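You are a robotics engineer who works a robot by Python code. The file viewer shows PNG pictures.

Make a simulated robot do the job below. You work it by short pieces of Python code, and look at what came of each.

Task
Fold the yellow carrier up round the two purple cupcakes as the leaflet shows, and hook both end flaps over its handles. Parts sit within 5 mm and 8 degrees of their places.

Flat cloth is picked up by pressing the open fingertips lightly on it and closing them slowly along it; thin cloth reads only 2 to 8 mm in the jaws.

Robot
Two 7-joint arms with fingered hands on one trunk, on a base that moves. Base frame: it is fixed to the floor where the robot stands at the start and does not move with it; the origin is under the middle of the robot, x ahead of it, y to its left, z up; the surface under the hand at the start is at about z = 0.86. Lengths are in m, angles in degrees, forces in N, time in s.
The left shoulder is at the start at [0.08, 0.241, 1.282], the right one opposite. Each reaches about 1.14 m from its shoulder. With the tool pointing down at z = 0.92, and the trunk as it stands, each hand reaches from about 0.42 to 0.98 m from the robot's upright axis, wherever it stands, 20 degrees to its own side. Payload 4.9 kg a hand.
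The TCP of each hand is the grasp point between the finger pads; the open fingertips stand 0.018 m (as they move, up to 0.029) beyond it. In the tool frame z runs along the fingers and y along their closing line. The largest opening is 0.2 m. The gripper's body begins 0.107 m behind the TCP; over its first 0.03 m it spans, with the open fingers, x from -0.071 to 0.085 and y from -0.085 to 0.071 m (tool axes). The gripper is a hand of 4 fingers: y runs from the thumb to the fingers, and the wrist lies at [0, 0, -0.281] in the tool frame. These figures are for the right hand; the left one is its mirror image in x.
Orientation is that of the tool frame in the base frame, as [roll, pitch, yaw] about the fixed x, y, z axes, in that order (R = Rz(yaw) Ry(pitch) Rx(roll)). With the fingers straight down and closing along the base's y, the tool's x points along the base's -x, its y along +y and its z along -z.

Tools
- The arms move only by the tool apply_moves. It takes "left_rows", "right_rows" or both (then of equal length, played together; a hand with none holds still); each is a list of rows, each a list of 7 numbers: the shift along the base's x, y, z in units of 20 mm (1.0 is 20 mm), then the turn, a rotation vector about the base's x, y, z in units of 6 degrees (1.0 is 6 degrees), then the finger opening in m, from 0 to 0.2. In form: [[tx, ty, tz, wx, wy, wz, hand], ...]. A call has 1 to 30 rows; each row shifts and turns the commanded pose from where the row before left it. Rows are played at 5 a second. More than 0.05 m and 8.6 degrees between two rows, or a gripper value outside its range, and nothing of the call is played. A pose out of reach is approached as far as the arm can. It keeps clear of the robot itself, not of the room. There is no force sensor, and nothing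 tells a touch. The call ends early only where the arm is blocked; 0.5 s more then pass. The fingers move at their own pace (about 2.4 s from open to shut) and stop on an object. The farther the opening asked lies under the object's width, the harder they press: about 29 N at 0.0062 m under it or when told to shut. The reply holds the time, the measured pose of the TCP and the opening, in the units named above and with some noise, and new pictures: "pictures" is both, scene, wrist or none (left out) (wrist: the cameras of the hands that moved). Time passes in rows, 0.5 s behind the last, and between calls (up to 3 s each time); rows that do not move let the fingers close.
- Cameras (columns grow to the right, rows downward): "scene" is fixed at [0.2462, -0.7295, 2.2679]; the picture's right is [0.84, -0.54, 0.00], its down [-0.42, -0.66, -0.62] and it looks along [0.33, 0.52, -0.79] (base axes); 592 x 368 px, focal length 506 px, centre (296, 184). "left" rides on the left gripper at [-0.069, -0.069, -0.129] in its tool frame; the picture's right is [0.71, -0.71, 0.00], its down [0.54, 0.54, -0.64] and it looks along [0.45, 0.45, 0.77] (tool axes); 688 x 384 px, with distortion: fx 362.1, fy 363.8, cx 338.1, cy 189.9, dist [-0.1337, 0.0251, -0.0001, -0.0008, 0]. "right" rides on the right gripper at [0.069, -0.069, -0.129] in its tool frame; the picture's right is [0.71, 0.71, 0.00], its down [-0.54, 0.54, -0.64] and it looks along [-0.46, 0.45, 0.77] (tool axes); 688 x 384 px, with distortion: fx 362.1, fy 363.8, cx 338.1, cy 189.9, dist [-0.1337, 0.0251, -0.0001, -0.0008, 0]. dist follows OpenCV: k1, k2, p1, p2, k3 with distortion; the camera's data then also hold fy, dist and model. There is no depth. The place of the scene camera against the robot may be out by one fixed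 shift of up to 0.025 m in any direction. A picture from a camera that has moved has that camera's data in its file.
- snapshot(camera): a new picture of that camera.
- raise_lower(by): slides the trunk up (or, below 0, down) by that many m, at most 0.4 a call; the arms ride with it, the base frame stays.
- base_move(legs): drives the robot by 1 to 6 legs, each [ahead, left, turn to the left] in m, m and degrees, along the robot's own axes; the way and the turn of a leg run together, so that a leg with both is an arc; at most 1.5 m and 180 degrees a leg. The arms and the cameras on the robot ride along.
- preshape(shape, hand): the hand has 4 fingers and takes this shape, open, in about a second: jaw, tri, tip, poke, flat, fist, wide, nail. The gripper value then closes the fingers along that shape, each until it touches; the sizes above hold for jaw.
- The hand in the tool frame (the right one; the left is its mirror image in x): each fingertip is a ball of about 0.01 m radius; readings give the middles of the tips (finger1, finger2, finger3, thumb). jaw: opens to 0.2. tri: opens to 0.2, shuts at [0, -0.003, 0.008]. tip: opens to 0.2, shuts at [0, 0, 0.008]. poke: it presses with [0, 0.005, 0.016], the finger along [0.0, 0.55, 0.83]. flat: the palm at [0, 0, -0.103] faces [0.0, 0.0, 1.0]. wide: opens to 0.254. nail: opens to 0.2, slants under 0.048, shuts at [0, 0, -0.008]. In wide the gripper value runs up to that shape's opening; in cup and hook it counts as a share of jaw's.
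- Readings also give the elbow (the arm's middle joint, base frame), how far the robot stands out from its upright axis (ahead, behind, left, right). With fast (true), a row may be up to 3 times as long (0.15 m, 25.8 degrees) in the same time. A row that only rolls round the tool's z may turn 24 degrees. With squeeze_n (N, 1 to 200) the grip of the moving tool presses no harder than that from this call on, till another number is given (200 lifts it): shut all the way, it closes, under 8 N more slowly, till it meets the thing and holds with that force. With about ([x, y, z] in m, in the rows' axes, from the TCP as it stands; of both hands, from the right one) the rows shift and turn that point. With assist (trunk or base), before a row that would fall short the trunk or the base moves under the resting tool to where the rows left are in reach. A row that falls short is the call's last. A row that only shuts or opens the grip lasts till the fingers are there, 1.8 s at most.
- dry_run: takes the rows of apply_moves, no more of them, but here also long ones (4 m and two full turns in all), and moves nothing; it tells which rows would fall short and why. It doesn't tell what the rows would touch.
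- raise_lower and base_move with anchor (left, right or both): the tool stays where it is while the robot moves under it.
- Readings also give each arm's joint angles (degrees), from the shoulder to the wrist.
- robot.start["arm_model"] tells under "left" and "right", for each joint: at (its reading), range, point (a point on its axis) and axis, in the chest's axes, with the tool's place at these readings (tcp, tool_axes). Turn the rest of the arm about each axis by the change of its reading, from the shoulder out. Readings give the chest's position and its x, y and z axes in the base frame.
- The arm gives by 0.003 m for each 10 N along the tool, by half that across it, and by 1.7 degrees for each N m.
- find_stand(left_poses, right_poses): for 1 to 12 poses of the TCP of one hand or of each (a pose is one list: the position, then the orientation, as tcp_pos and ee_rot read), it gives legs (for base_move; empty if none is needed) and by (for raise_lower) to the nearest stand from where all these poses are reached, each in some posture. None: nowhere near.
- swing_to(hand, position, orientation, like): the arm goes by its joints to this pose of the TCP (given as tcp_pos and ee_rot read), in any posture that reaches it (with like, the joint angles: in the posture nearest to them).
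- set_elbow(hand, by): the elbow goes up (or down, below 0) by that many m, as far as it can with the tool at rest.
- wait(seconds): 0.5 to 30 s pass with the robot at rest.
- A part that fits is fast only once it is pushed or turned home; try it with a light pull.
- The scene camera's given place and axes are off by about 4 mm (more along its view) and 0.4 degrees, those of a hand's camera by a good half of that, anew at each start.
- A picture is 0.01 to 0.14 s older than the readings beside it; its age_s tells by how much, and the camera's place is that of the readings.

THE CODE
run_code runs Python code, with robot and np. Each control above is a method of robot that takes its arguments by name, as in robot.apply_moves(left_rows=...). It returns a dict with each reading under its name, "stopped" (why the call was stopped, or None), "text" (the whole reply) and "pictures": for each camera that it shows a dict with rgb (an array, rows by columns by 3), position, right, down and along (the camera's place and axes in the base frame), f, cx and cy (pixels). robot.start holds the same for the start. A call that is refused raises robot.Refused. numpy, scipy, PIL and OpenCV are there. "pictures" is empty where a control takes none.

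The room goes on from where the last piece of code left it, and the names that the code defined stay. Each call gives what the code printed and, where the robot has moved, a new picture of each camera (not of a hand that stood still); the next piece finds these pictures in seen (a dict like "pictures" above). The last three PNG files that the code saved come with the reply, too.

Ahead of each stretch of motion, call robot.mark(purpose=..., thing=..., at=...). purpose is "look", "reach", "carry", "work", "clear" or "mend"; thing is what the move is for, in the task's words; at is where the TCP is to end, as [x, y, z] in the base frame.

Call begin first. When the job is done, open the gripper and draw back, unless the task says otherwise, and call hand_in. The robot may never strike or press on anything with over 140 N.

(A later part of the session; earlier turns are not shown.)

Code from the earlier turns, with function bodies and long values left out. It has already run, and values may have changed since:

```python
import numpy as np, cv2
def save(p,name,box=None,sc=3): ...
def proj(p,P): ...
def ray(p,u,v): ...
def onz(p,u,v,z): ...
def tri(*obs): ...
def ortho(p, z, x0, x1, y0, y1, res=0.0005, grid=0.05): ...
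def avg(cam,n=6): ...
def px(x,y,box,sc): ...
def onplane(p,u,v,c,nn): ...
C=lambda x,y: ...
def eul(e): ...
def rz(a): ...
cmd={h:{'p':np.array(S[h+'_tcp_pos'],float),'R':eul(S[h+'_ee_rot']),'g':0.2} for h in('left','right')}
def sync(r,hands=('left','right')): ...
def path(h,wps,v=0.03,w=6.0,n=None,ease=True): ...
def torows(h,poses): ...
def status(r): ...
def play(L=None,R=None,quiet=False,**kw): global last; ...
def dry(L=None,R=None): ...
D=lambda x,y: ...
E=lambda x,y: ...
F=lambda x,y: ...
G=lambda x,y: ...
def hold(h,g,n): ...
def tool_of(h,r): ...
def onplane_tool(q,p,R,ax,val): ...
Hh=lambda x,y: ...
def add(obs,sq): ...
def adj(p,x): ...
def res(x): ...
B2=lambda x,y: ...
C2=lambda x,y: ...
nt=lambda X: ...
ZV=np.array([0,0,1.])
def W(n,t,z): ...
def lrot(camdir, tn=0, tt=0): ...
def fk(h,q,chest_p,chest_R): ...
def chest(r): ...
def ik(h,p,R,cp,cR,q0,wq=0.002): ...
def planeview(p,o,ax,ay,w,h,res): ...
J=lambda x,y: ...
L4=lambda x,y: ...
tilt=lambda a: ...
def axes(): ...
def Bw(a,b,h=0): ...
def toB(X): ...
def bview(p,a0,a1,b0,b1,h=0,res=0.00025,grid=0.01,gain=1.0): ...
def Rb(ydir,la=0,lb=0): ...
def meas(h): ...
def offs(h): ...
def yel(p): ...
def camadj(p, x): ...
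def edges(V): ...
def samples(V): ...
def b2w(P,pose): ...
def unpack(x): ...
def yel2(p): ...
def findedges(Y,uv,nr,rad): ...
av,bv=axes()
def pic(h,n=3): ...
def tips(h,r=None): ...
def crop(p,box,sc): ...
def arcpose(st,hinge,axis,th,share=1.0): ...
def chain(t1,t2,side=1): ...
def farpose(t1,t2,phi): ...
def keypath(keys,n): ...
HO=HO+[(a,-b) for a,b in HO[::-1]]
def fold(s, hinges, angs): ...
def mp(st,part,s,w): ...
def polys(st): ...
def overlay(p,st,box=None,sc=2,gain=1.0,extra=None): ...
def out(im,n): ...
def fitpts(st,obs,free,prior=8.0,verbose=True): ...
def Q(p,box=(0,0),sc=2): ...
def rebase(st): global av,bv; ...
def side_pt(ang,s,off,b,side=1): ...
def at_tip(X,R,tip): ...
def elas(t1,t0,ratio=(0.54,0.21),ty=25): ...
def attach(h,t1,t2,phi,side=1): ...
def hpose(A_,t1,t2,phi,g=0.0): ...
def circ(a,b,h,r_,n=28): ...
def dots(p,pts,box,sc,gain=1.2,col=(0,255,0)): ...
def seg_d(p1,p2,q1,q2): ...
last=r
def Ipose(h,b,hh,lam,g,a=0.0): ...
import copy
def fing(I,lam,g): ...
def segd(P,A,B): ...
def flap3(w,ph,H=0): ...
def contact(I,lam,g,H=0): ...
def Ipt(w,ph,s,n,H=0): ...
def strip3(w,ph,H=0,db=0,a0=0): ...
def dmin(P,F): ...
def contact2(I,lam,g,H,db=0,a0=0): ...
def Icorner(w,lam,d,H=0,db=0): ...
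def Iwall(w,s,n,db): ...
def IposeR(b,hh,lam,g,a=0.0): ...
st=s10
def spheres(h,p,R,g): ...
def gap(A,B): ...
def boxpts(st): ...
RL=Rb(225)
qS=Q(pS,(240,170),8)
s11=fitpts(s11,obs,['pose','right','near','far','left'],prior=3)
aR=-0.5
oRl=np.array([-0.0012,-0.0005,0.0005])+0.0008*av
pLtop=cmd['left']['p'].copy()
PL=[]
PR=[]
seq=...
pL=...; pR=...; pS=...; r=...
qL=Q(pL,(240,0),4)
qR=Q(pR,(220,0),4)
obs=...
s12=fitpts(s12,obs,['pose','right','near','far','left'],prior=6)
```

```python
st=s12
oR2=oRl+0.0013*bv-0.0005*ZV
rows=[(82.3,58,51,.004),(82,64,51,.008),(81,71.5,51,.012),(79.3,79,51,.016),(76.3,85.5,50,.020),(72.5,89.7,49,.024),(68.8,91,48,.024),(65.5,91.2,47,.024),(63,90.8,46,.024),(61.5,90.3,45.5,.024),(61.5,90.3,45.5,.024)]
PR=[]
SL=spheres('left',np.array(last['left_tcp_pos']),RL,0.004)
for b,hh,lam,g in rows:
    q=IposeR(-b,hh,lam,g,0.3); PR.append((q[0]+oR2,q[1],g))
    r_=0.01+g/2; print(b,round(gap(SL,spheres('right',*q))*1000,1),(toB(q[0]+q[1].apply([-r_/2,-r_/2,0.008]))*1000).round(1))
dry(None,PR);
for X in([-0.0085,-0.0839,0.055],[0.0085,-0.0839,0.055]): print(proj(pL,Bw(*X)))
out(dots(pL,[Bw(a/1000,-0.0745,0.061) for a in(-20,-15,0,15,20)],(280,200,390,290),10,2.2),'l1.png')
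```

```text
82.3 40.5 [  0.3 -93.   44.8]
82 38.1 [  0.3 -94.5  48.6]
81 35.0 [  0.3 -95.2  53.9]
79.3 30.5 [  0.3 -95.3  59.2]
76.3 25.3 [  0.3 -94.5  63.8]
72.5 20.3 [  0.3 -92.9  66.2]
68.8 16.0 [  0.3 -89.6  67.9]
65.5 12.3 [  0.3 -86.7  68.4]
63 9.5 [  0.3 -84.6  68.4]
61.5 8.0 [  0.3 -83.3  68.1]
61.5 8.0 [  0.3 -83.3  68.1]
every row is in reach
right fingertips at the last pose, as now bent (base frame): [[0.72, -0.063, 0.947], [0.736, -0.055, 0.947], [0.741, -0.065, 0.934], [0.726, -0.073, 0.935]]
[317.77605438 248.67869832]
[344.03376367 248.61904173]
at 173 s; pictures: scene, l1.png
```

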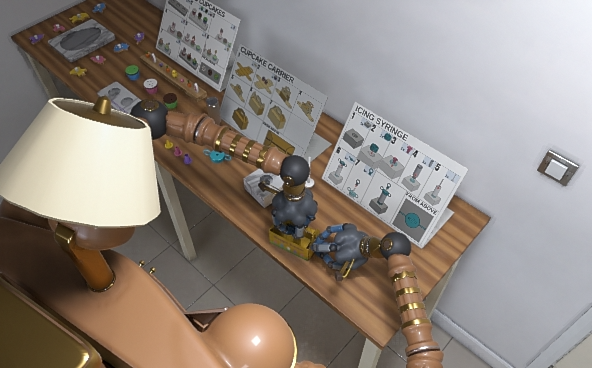

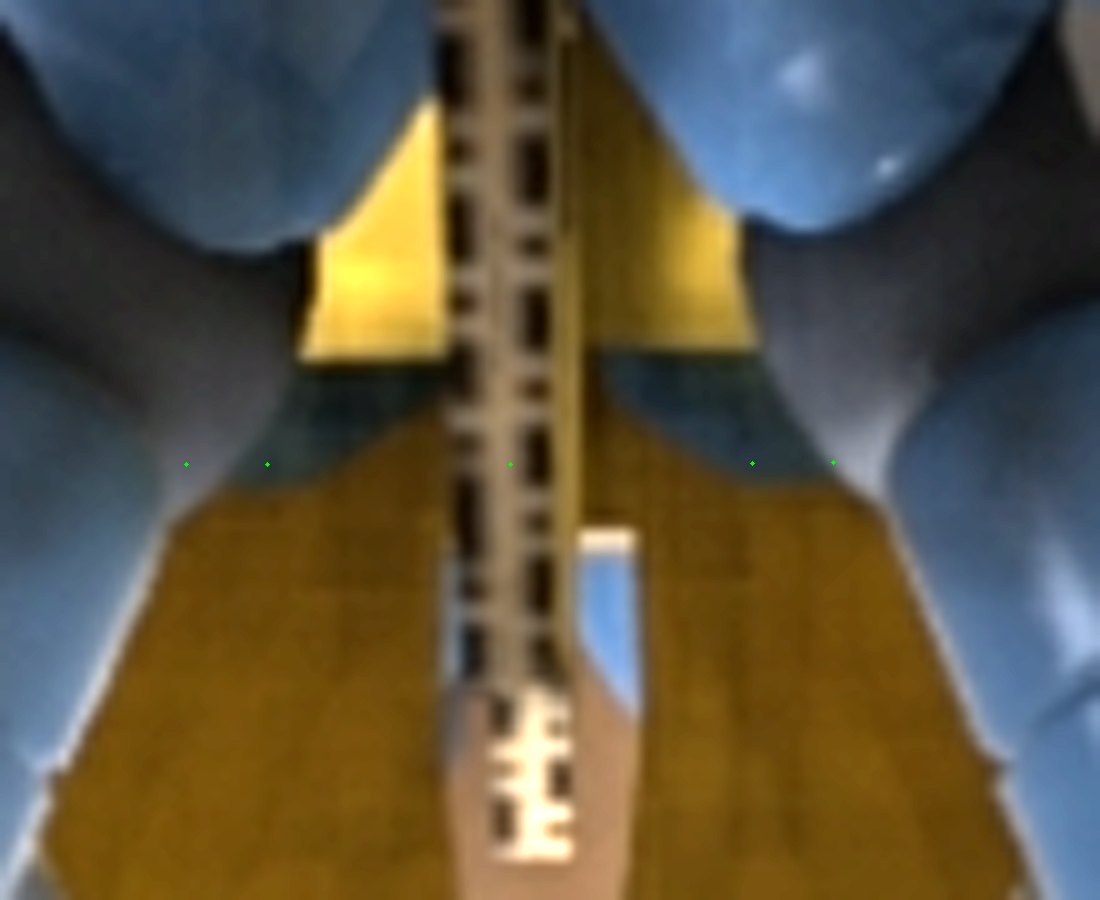

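```python
PR=[]
for b,hh,lam,g in rows:
    q=IposeR(-b,hh,max(lam,47),g,0.6); PR.append((q[0]+oR2,q[1],g))
robot.mark(purpose="work",thing="right end flap: hook it over the handles",at=PR[-1][0].tolist())
r=play(R=PR,squeeze_n=20)
print(tips('right')*1000);print(tips('left')*1000)
pR=pic('right',3);pL=pic('left',3);pS=pic('scene',3)
out(np.clip(crop(pL,(260,200,420,340),8)*1.9,0,255).astype(np.uint8),'l2.png')
out(np.clip(crop(pR,(200,0,600,260),4)*1.5,0,255).astype(np.uint8),'r2.png')
```

```text
t 176.0 stopped None
left [0.697, 0.0008, 0.9456] [-179.3, 0.3, -17.4] g 0.0092 err mm [-1.3  1.6  2. ] deg [ 0.8  0.1 -0.1] J [25.8, 83.4, -100.2, 106.8, 80.0, -82.7, -50.6] elb [0.433, 0.3171, 1.2913]
right [0.7383, -0.0724, 0.951] [142.9, -31.0, 172.9] g 0.0245 err mm [ 6.  -4.2  4. ] deg [-0.1 -0.1 -0.5] J [62.6, 57.9, -92.9, 109.5, 93.7, -65.9, -6.7] elb [0.6606, -0.6355, 1.1082]
[[-12.83906485 -67.89202685  92.71042465]
 [ 18.70289304 -67.40063474  92.82629807]
 [ 19.3404065  -88.2421417   70.5859032 ]
 [-11.3474856  -87.72815573  72.42956711]]
[[-8.2965649  10.18825563 75.66572906]
 [-7.41601777 -7.01332741 76.95808263]
 [ 9.14007821 -5.33023184 75.66082583]
 [ 8.38686344  8.73909355 76.03062402]]
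at 176 s; pictures: scene, right, l2.png, r2.png
```

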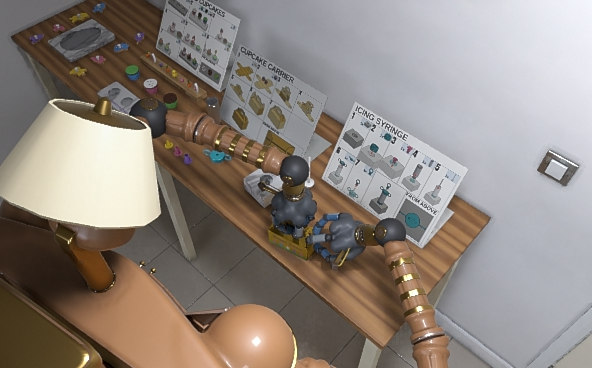

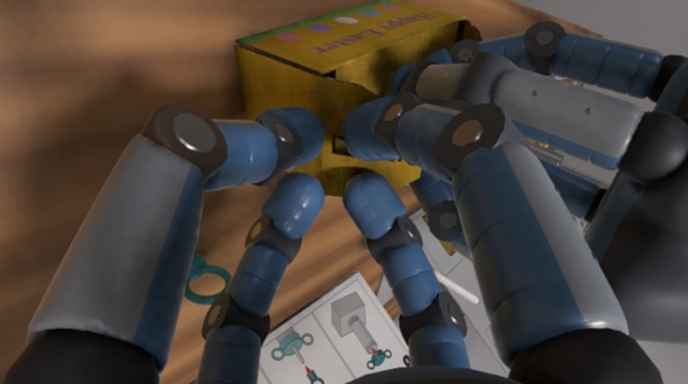

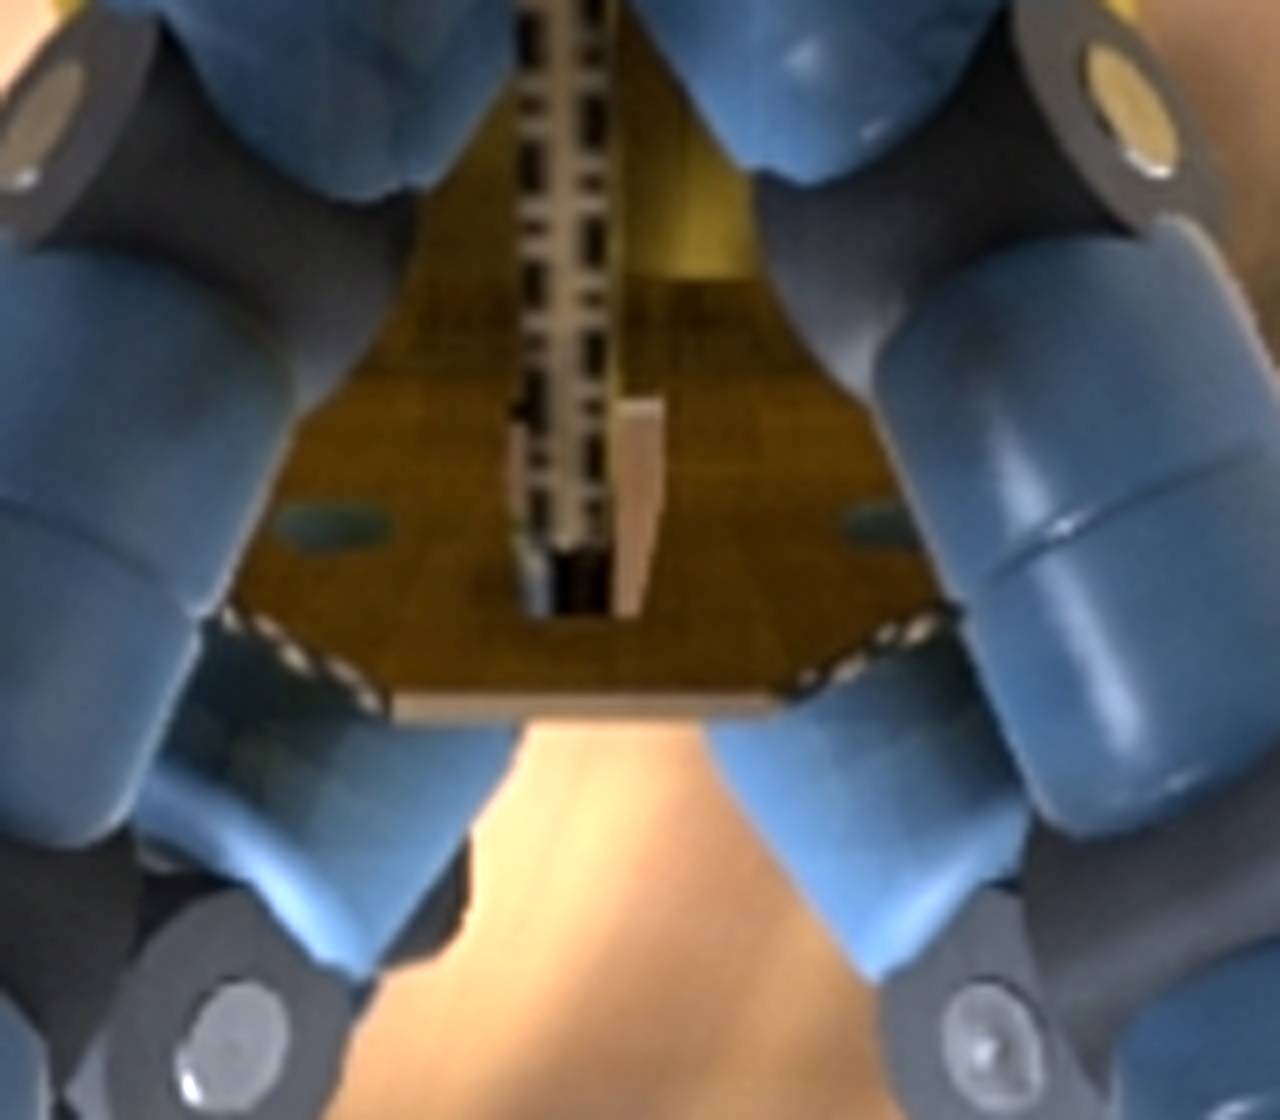

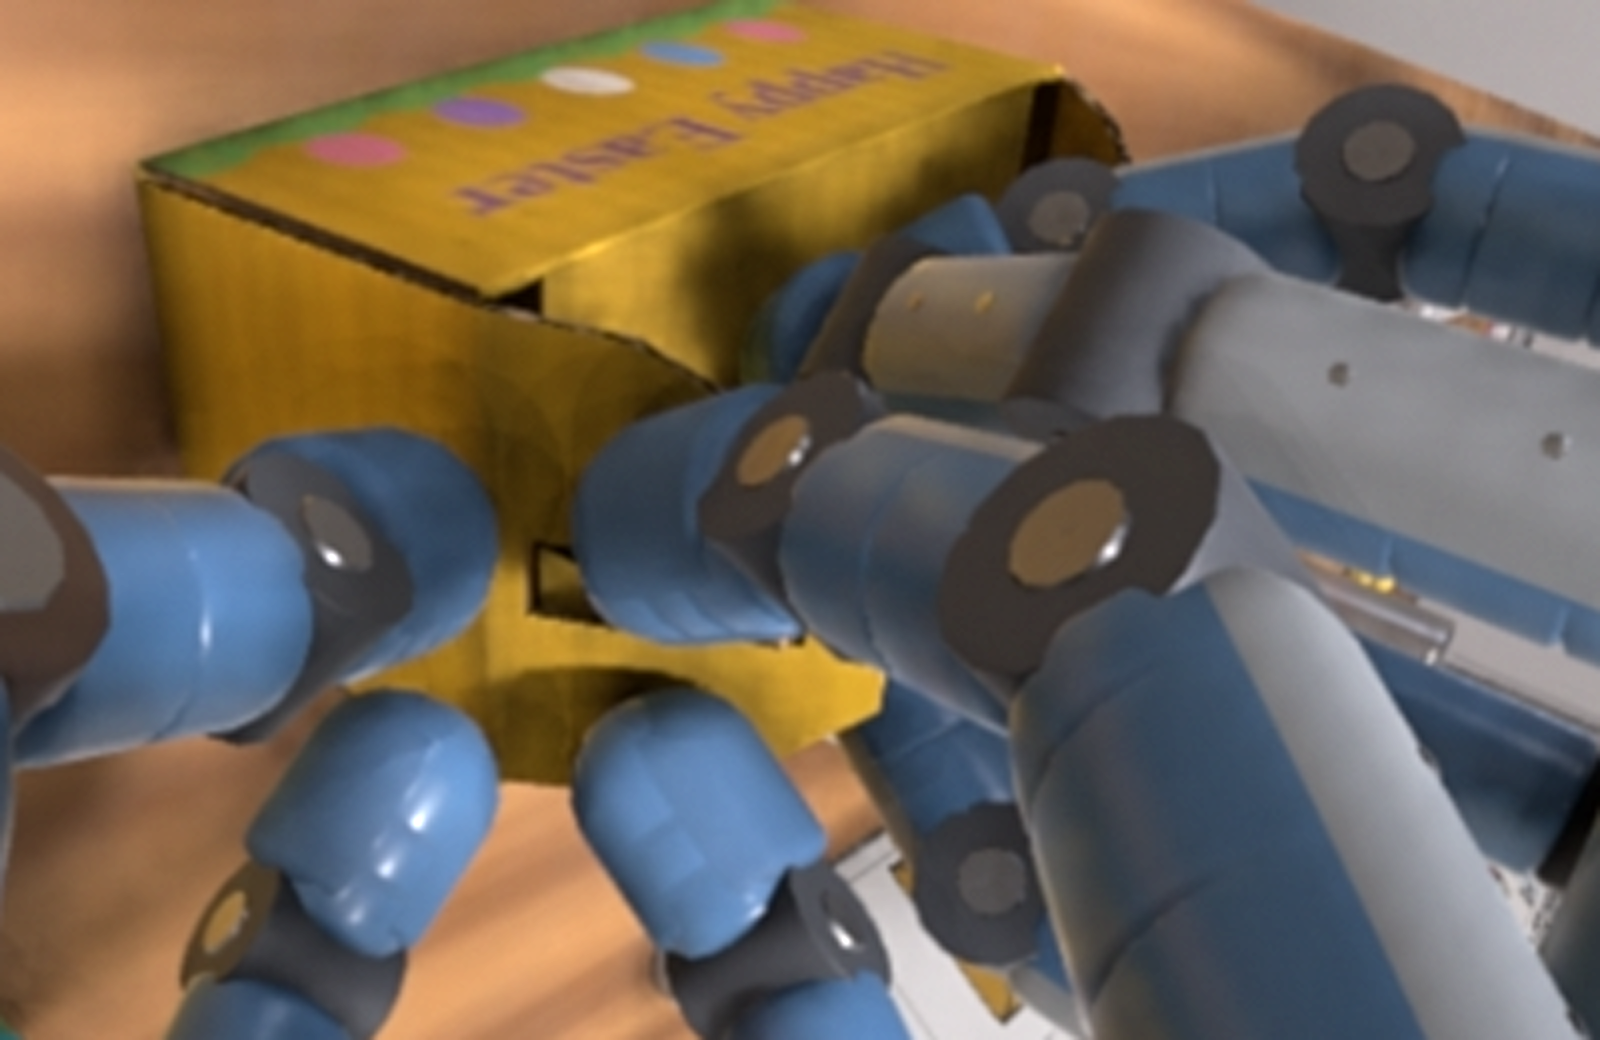

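```python
qL=Q(pL,(260,200),8);qR=Q(pR,(200,0),4);qL2=Q(pL,(240,0),4)
out(np.clip(crop(pL,(200,0,460,200),6)*1.6,0,255).astype(np.uint8),'l2.png')
out(np.clip(crop(pR,(225,25,385,125),10)*1.6,0,255).astype(np.uint8),'r2.png')
s13=copy.deepcopy(s12); s13['pose']=[1,1.5,0]; s13['right']=[90,25]
obs=[(qR(480,292),'near',102,-70),(qR(1058,66),'near',102,70),(qR(140,163),'near',35.5,-70),(qR(490,306),'right',137,-34.2),(qR(643,347),'right',154.9,-32.1),(qR(531,543),'right',142,-5.5),(qR(528,612),'right',142,5.5),(qR(880,713),'right',186.9,11),(qR(497,780),'right',137,34.2),
(qL(390,707),'right',186.9,-11),(qL(785,706),'right',186.9,11),(qL(583,615),'right',177,0),(qL(663,400),'right',142,5.5)]
s13=fitpts(s13,obs,['pose','right'],prior=10)
print([(toB(mp(s13,'right',s,0))*1000).round(1) for s in(71,137,177,187)])
print([(toB(mp(s13,'near',v[0],-v[1]))*1000).round(1) for v in HO[2:7]])
out(overlay(pR,s13,(200,0,600,260),4,1.5),'r1.png')
```

```text
{'pose': [2.0, 1.6, -0.5], 'far': [91.0, 92.3, -95.9], 'near': [88.2, 95.1, -90.9], 'left': [89.9, 36.6], 'right': [91.9, 22.9]} res [2.4 0.5 3.8 1.2 1.1 2.1 0.6 1.3 1.6 2.2 0.3 1.6 1.2]
[array([  1.4, -69.4,  -0.9]), array([  1.4, -67.2,  65.1]), array([  1.5, -50.4, 101.4]), array([  1.6, -46.2, 110.4])]
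[array([ -0.5, -64.4,  81.2]), array([  0.4, -56.2, 101. ]), array([  0.5, -43.9,  99.9]), array([  0.3, -42.9,  94.1]), array([  1.1, -29.8, 111.1])]
at 176 s; pictures: l2.png, r2.png, r1.png
```

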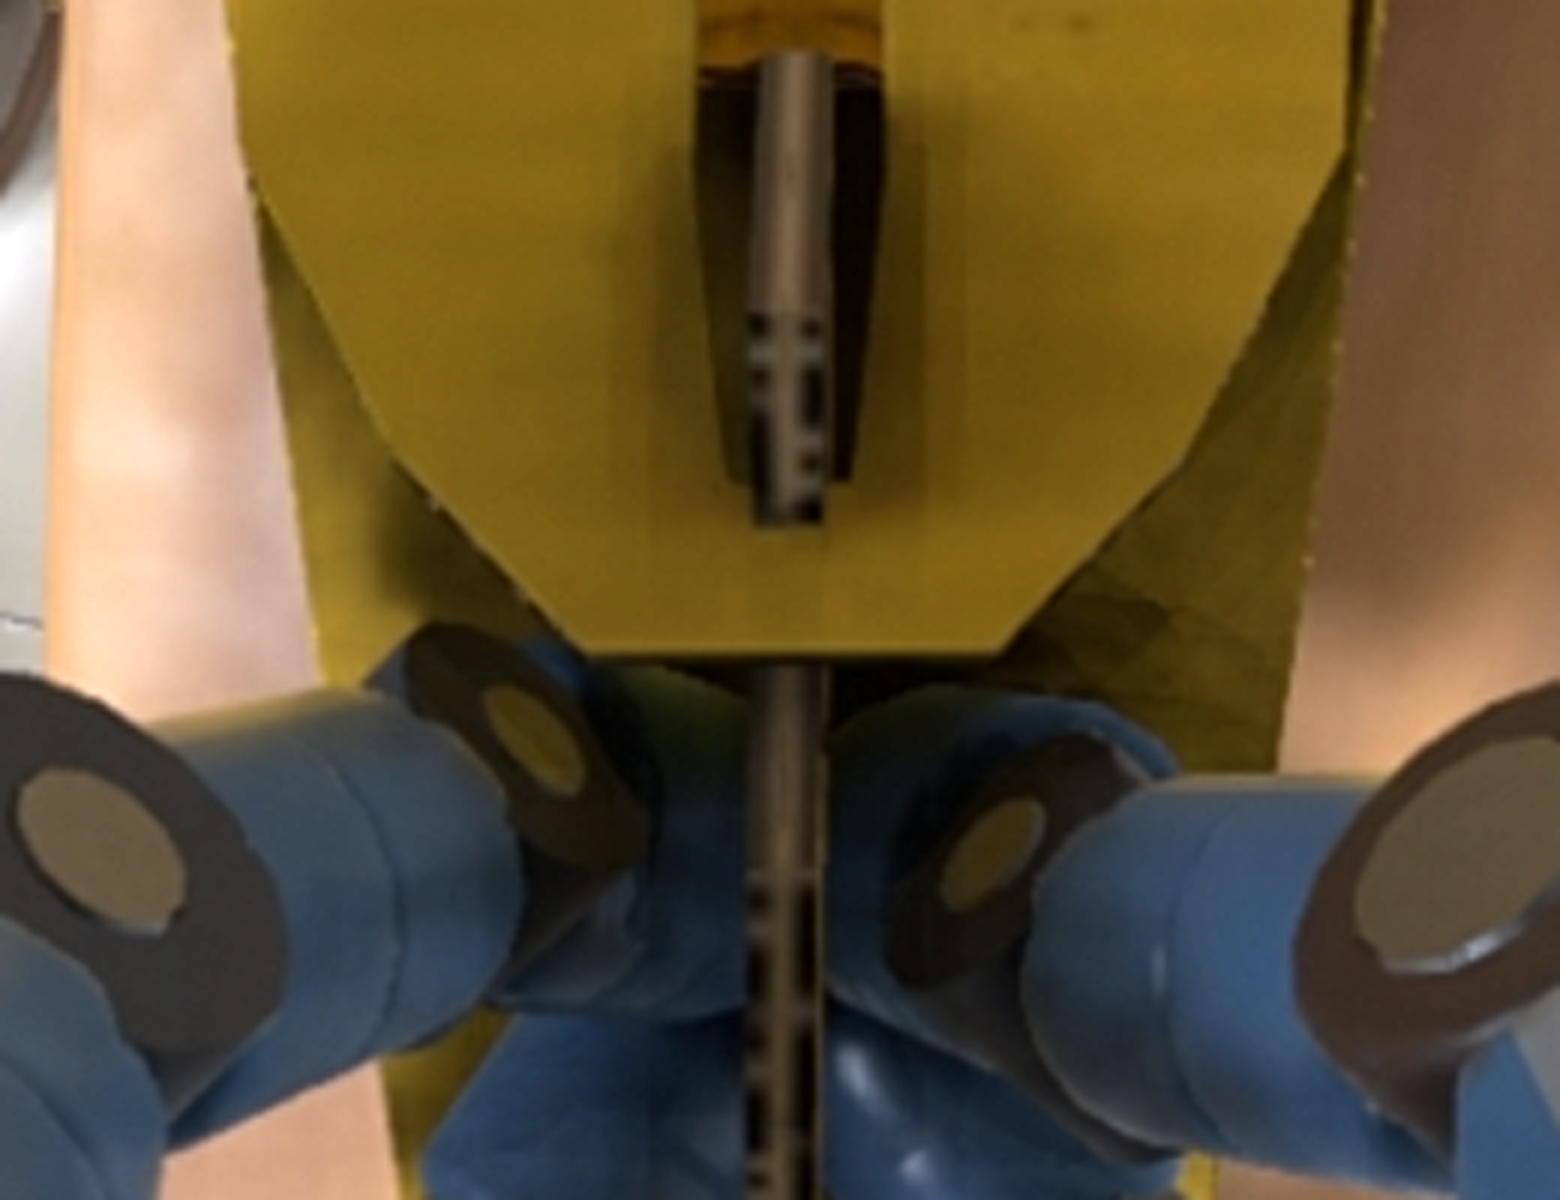

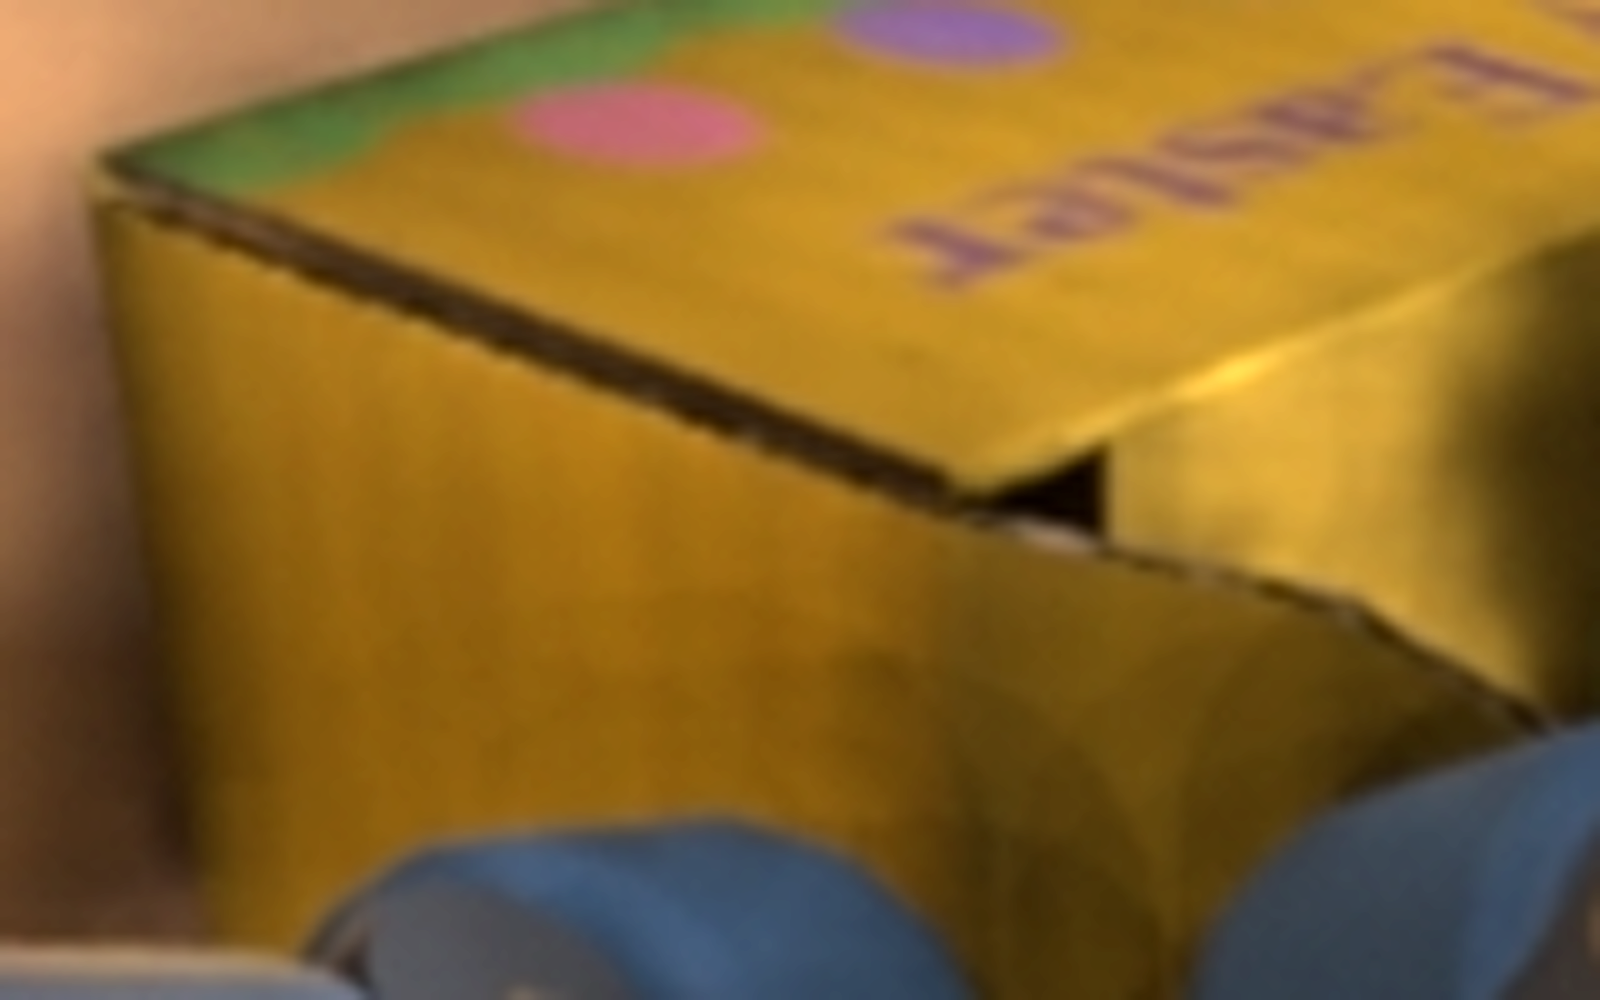

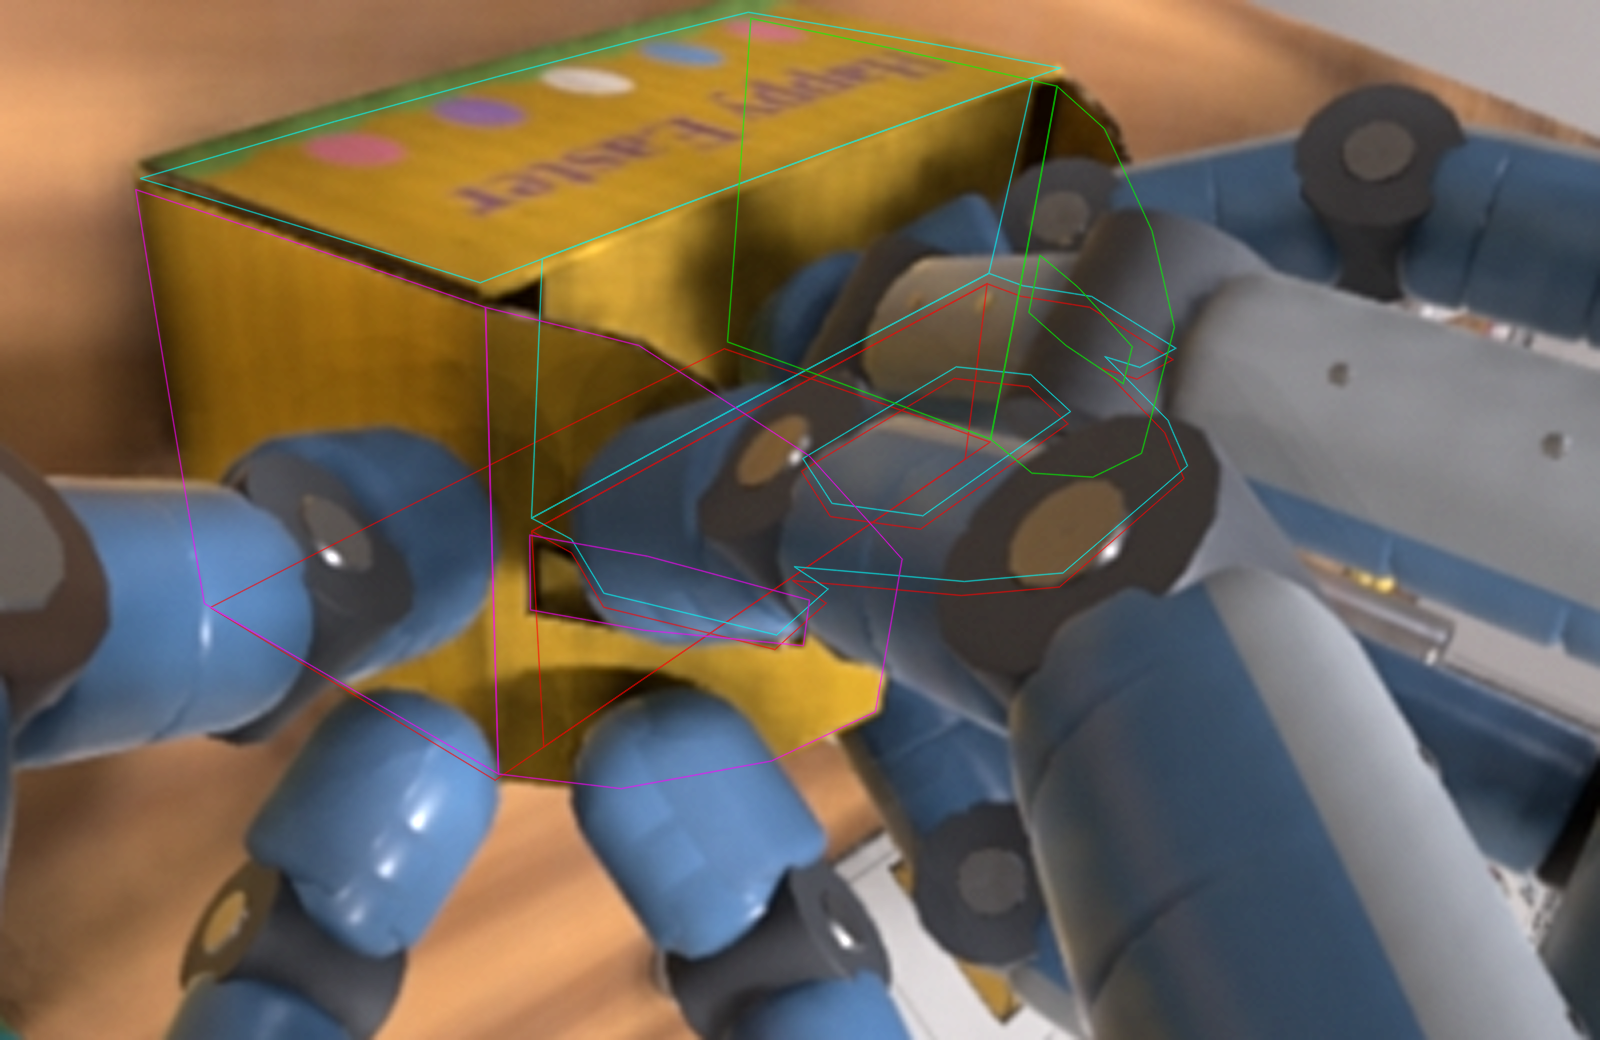

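```python
st=s13
pr0=cmd['right']['p'].copy(); Rr=cmd['right']['R']; pl0=cmd['left']['p'].copy(); back=-Rr.apply([0,0,1])
PR=[(pr0+back*d/1000,Rr,0.024) for d in(1.5,3,3,3,3,3)]
PL=[(pl0+av*d/1000,RL,0.0) for d in(0,0,-0.6,-1.3,-1.9,-1.9)]
robot.mark(purpose="mend",thing="right end wall: ease it in between the side walls",at=PR[-1][0].tolist())
r=play(L=PL,R=PR,squeeze_n=20)
print(tips('right')*1000);print(tips('left')*1000)
pR=pic('right',3);pL=pic('left',3)
out(np.clip(crop(pL,(260,200,420,340),8)*1.9,0,255).astype(np.uint8),'l2.png')
out(np.clip(crop(pR,(225,25,385,125),10)*1.6,0,255).astype(np.uint8),'r2.png')
out(np.clip(crop(pL,(200,0,460,200),6)*1.6,0,255).astype(np.uint8),'l3.png')
```

```text
t 177.7 stopped None
left [0.6965, -0.0018, 0.9461] [-179.4, 0.0, -17.4] g 0.0092 err mm [-0.1 -0.2  2.5] deg [ 0.6 -0.2 -0.1] J [25.6, 83.3, -100.2, 107.2, 79.9, -82.6, -50.1] elb [0.4355, 0.3139, 1.2899]
right [0.7352, -0.069, 0.9495] [143.1, -31.1, 173.2] g 0.025 err mm [1.9 1.1 0.5] deg [-0.2 -0.  -0.1] J [62.4, 57.8, -93.0, 109.7, 93.5, -65.8, -6.3] elb [0.6623, -0.6343, 1.1095]
[[-13.16931315 -61.10489712  93.69453925]
 [ 18.71901596 -62.08856387  93.07255344]
 [ 18.15676865 -83.70512104  69.04364722]
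 [-12.52805813 -83.40428225  70.98295157]]
[[-8.80428513  7.79223601 76.80383278]
 [-9.05681646 -9.82269022 77.8718225 ]
 [ 7.50665478 -7.43580592 76.2122431 ]
 [ 6.75255404  6.63516687 76.51066691]]
at 178 s; pictures: scene, right, left, l2.png, r2.png, l3.png
```

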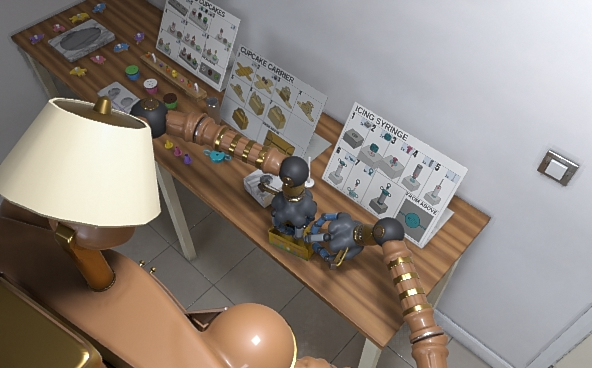

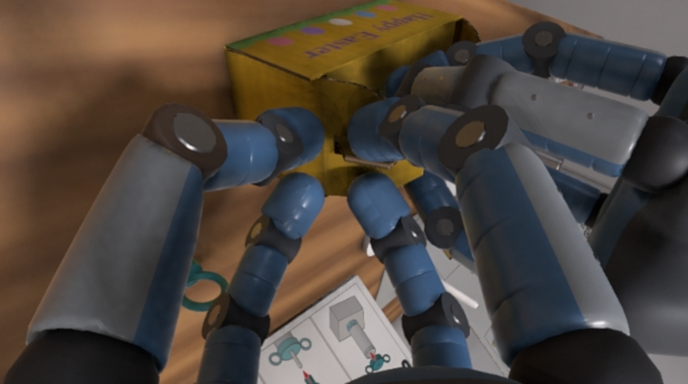

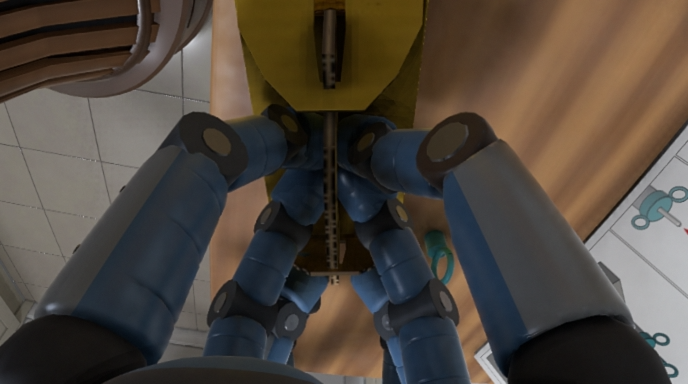

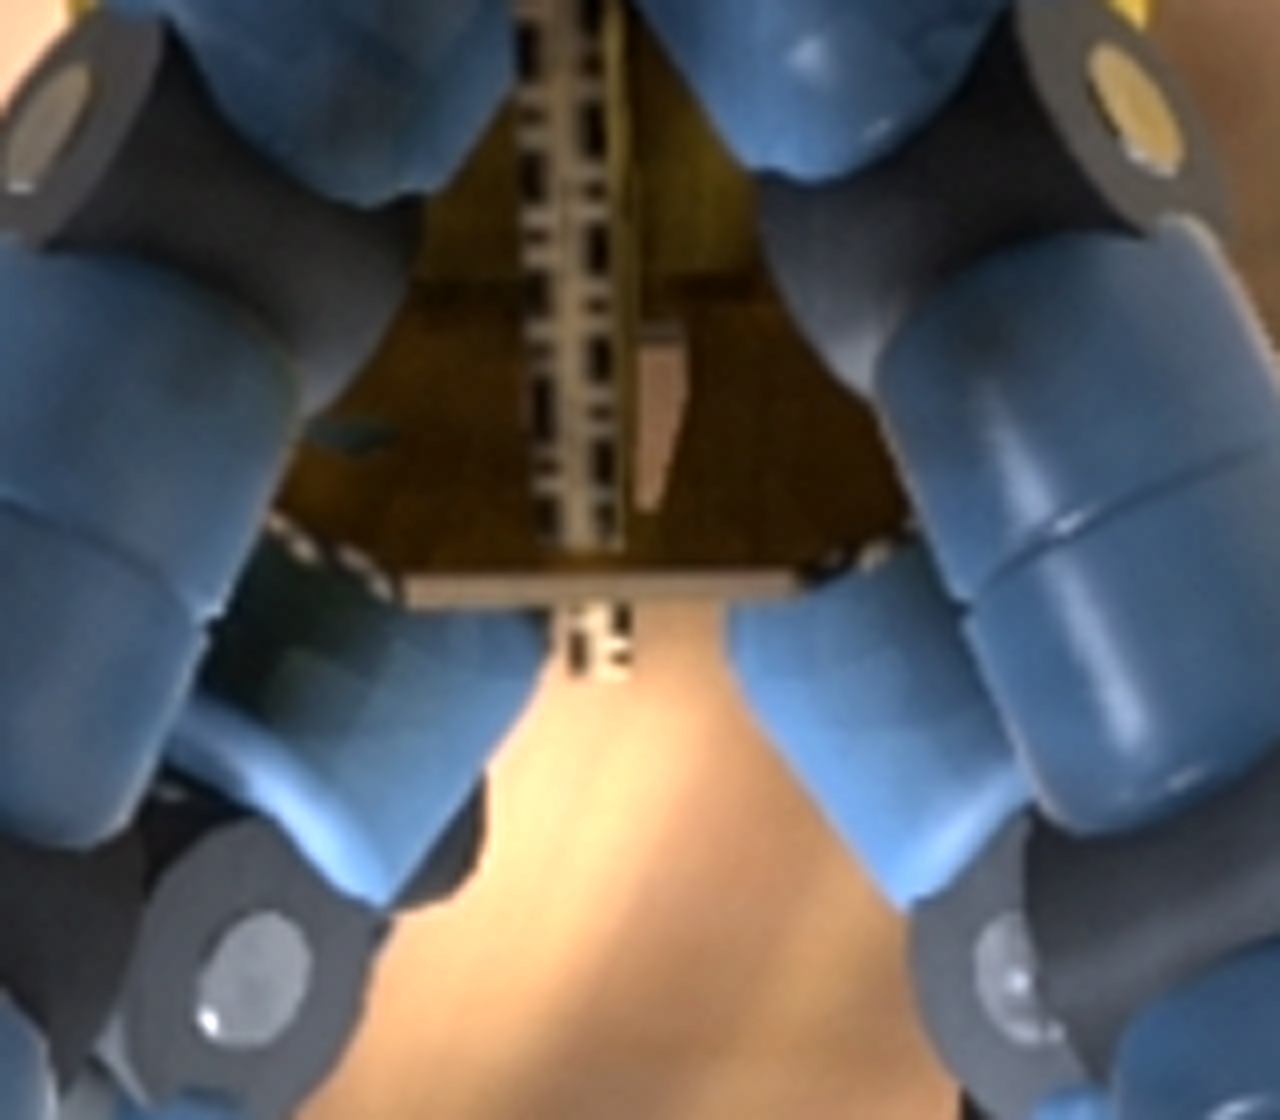

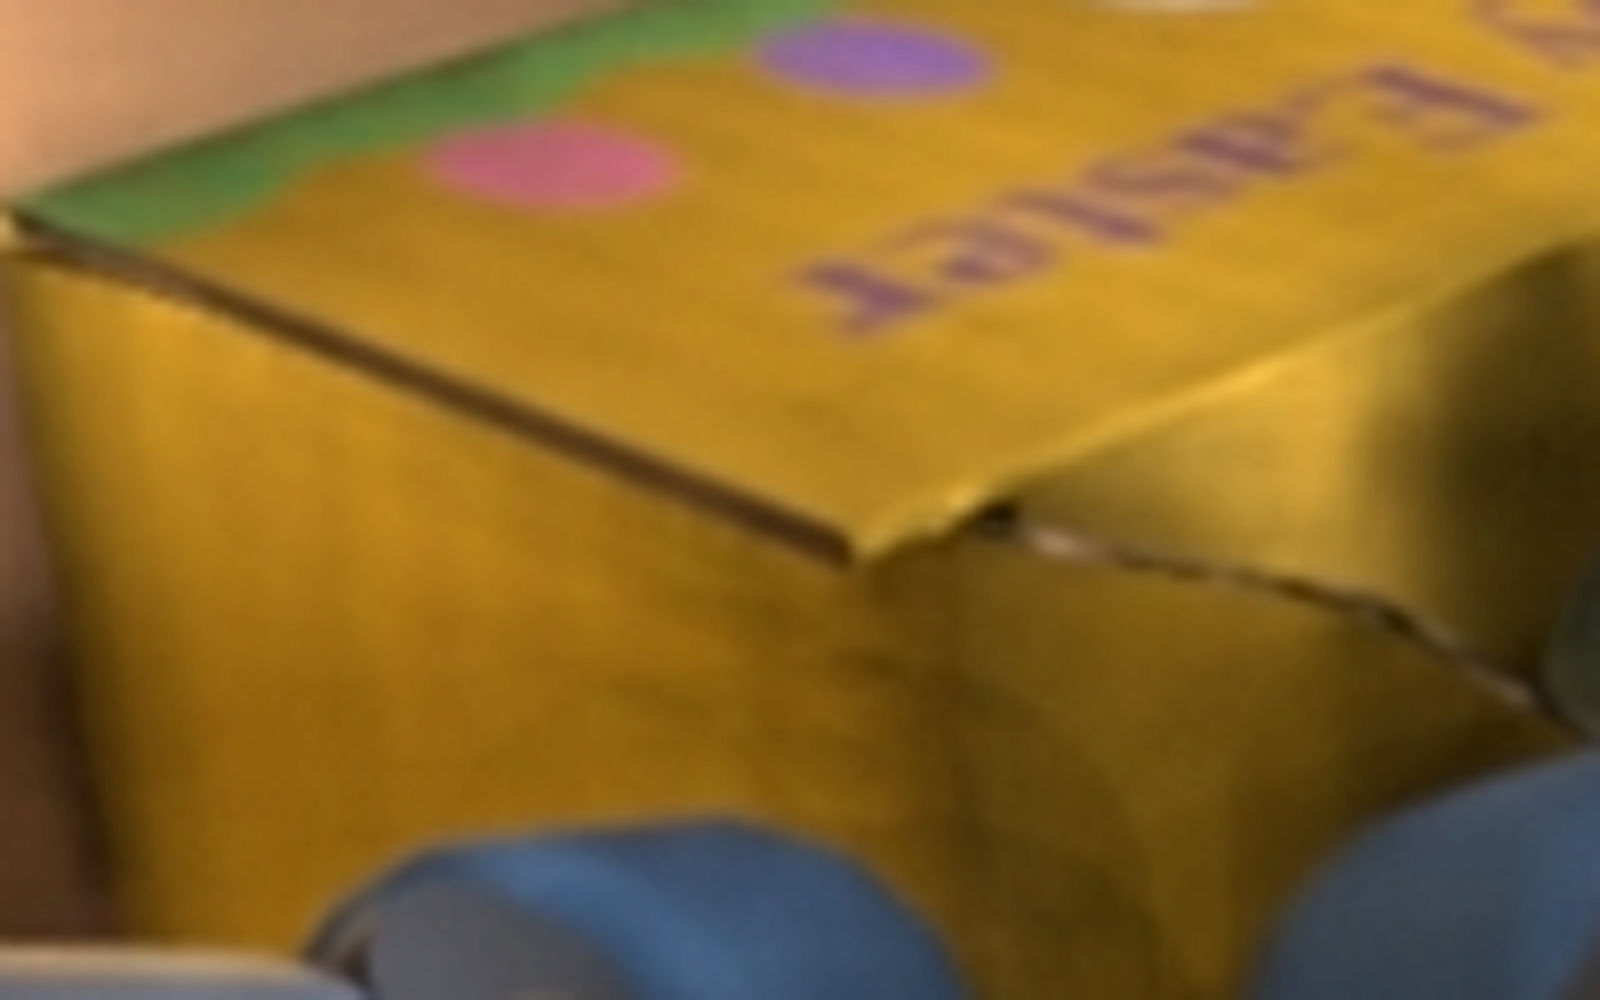

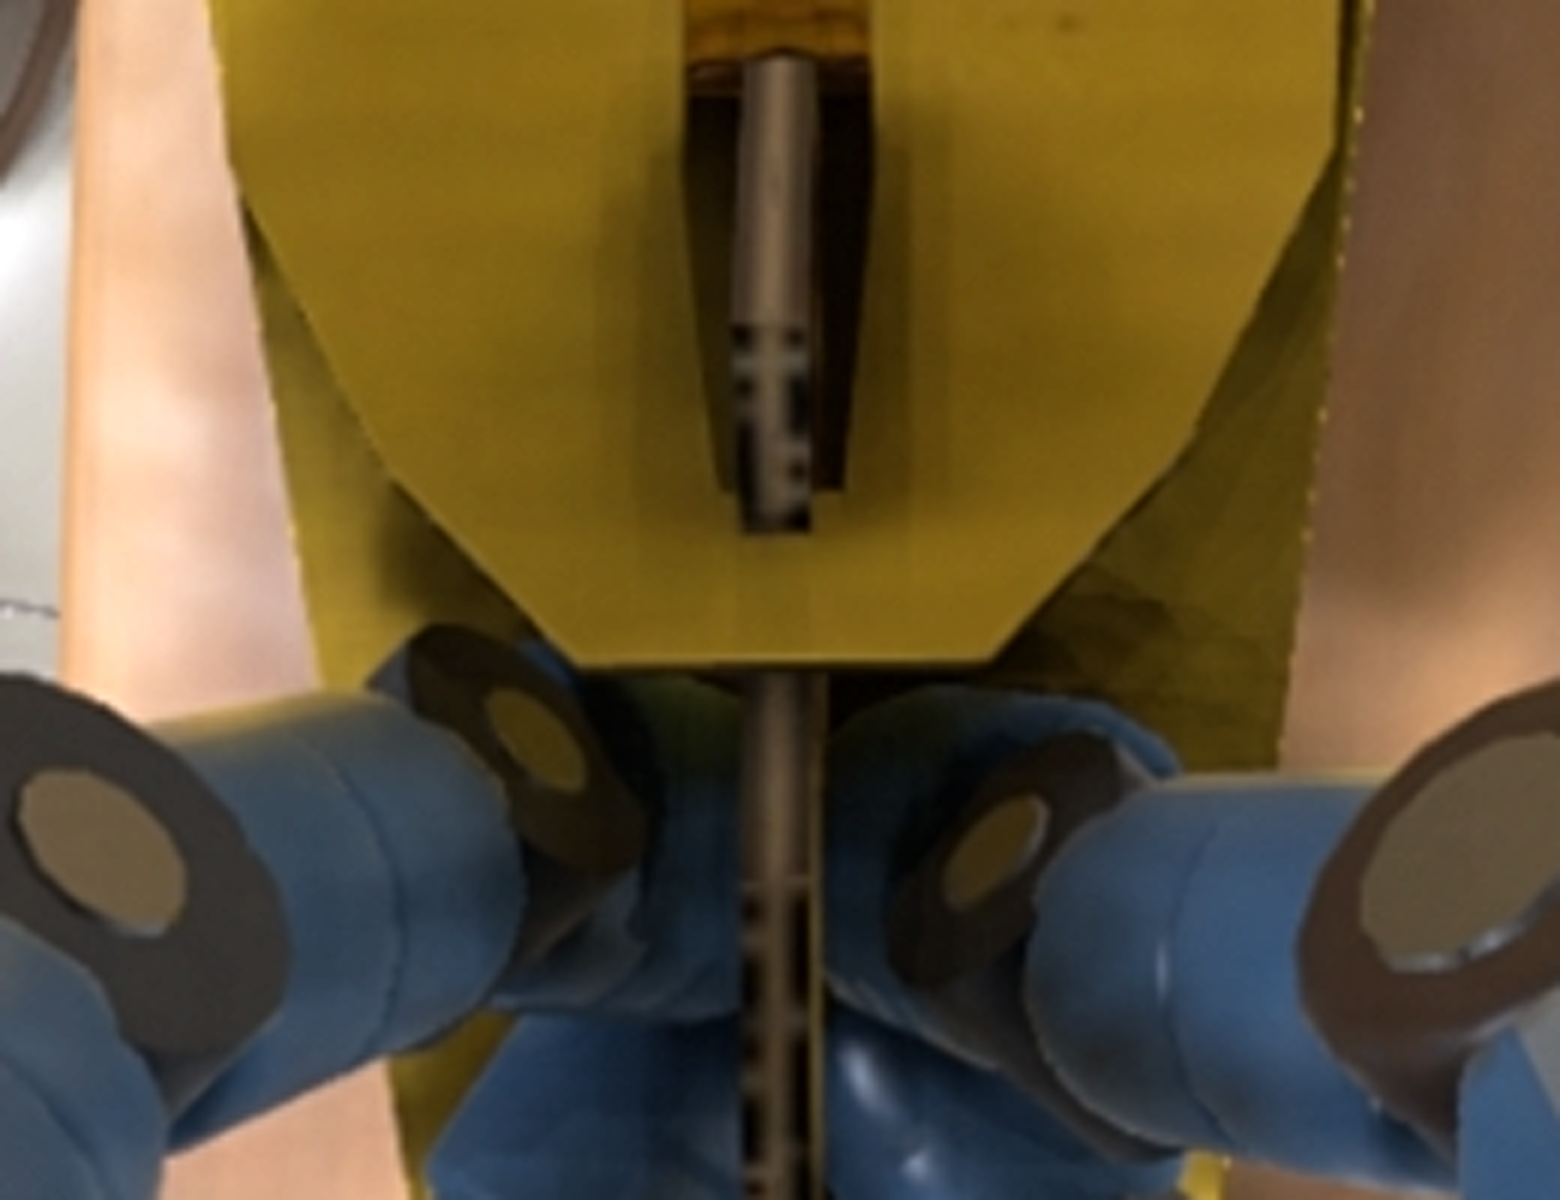

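```python
qL=Q(pL,(260,200),8);qR=Q(pR,(225,25),10);qL3=Q(pL,(200,0),6);qR0=Q(pR,(0,0),1)
s14=copy.deepcopy(s13); s14['pose']=[0,-1,0]; s14['right']=[97,25]
obs=[(qR(855,548),'near',102,-70),(qR(15,212),'near',35.5,-70),(qR(968,520),'right',137,-34.2),(qR(1385,612),'right',154.9,-32.1),
(qL(403,592),'right',186.9,-11),(qL(800,590),'right',186.9,11),(qL(658,510),'right',177,3.3),(qL(685,330),'right',142,5.5),(qL(580,680),'near',174.5,-57.8),(qL(618,680),'far',174.5,-57.8),
(qL3(752,327),'near',174.5,57.8),(qL3(793,327),'far',174.5,57.8),(qL3(757,531),'near',173.4,45.5),(qL3(795,531),'far',173.4,45.5),(qL3(582,663),'left',186.9,-11),(qL3(990,660),'left',186.9,11),(qL3(783,490),'left',177,0)]
s14=fitpts(s14,obs,['pose','right','near','far','left'],prior=5)
for e in('right','left'): print(e,[(toB(mp(s14,e,s,0))*1000).round(1) for s in(71,137,177,187)])
print([(toB(mp(s14,'near',v[0],-v[1]))*1000).round(1) for v in HO[2:7]])
out(overlay(pR,s14,(200,0,600,260),4,1.5),'r1.png')
```

```text
{'pose': [0.1, 0.5, 0.5], 'far': [92.2, 90.4, -96.7], 'near': [89.5, 93.3, -93.4], 'left': [89.6, 39.9], 'right': [98.0, 19.7]} res [0.4 2.6 0.3 2.3 0.2 0.9 0.9 1.8 0.3 0.4 2.1 2.2 0.5 0.5 0.1 0.3 0.4]
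right [array([  0.7, -70.5,  -0.9]), array([  0.6, -61.3,  64.5]), array([  0.4, -42.7,  99.9]), array([  0.4, -38.1, 108.7])]
left [array([-0.5, 71.5, -0.9]), array([-0.5, 72. , 65.1]), array([-0.3, 46.6, 96. ]), array([ -0.3,  40.2, 103.7])]
[array([ -0.6, -65.5,  81.6]), array([ -0.9, -57.3, 101.4]), array([ -1. , -45. , 100.3]), array([ -0.9, -44. ,  94.5]), array([ -1.2, -30.9, 111.5])]
at 178 s; pictures: r1.png
```

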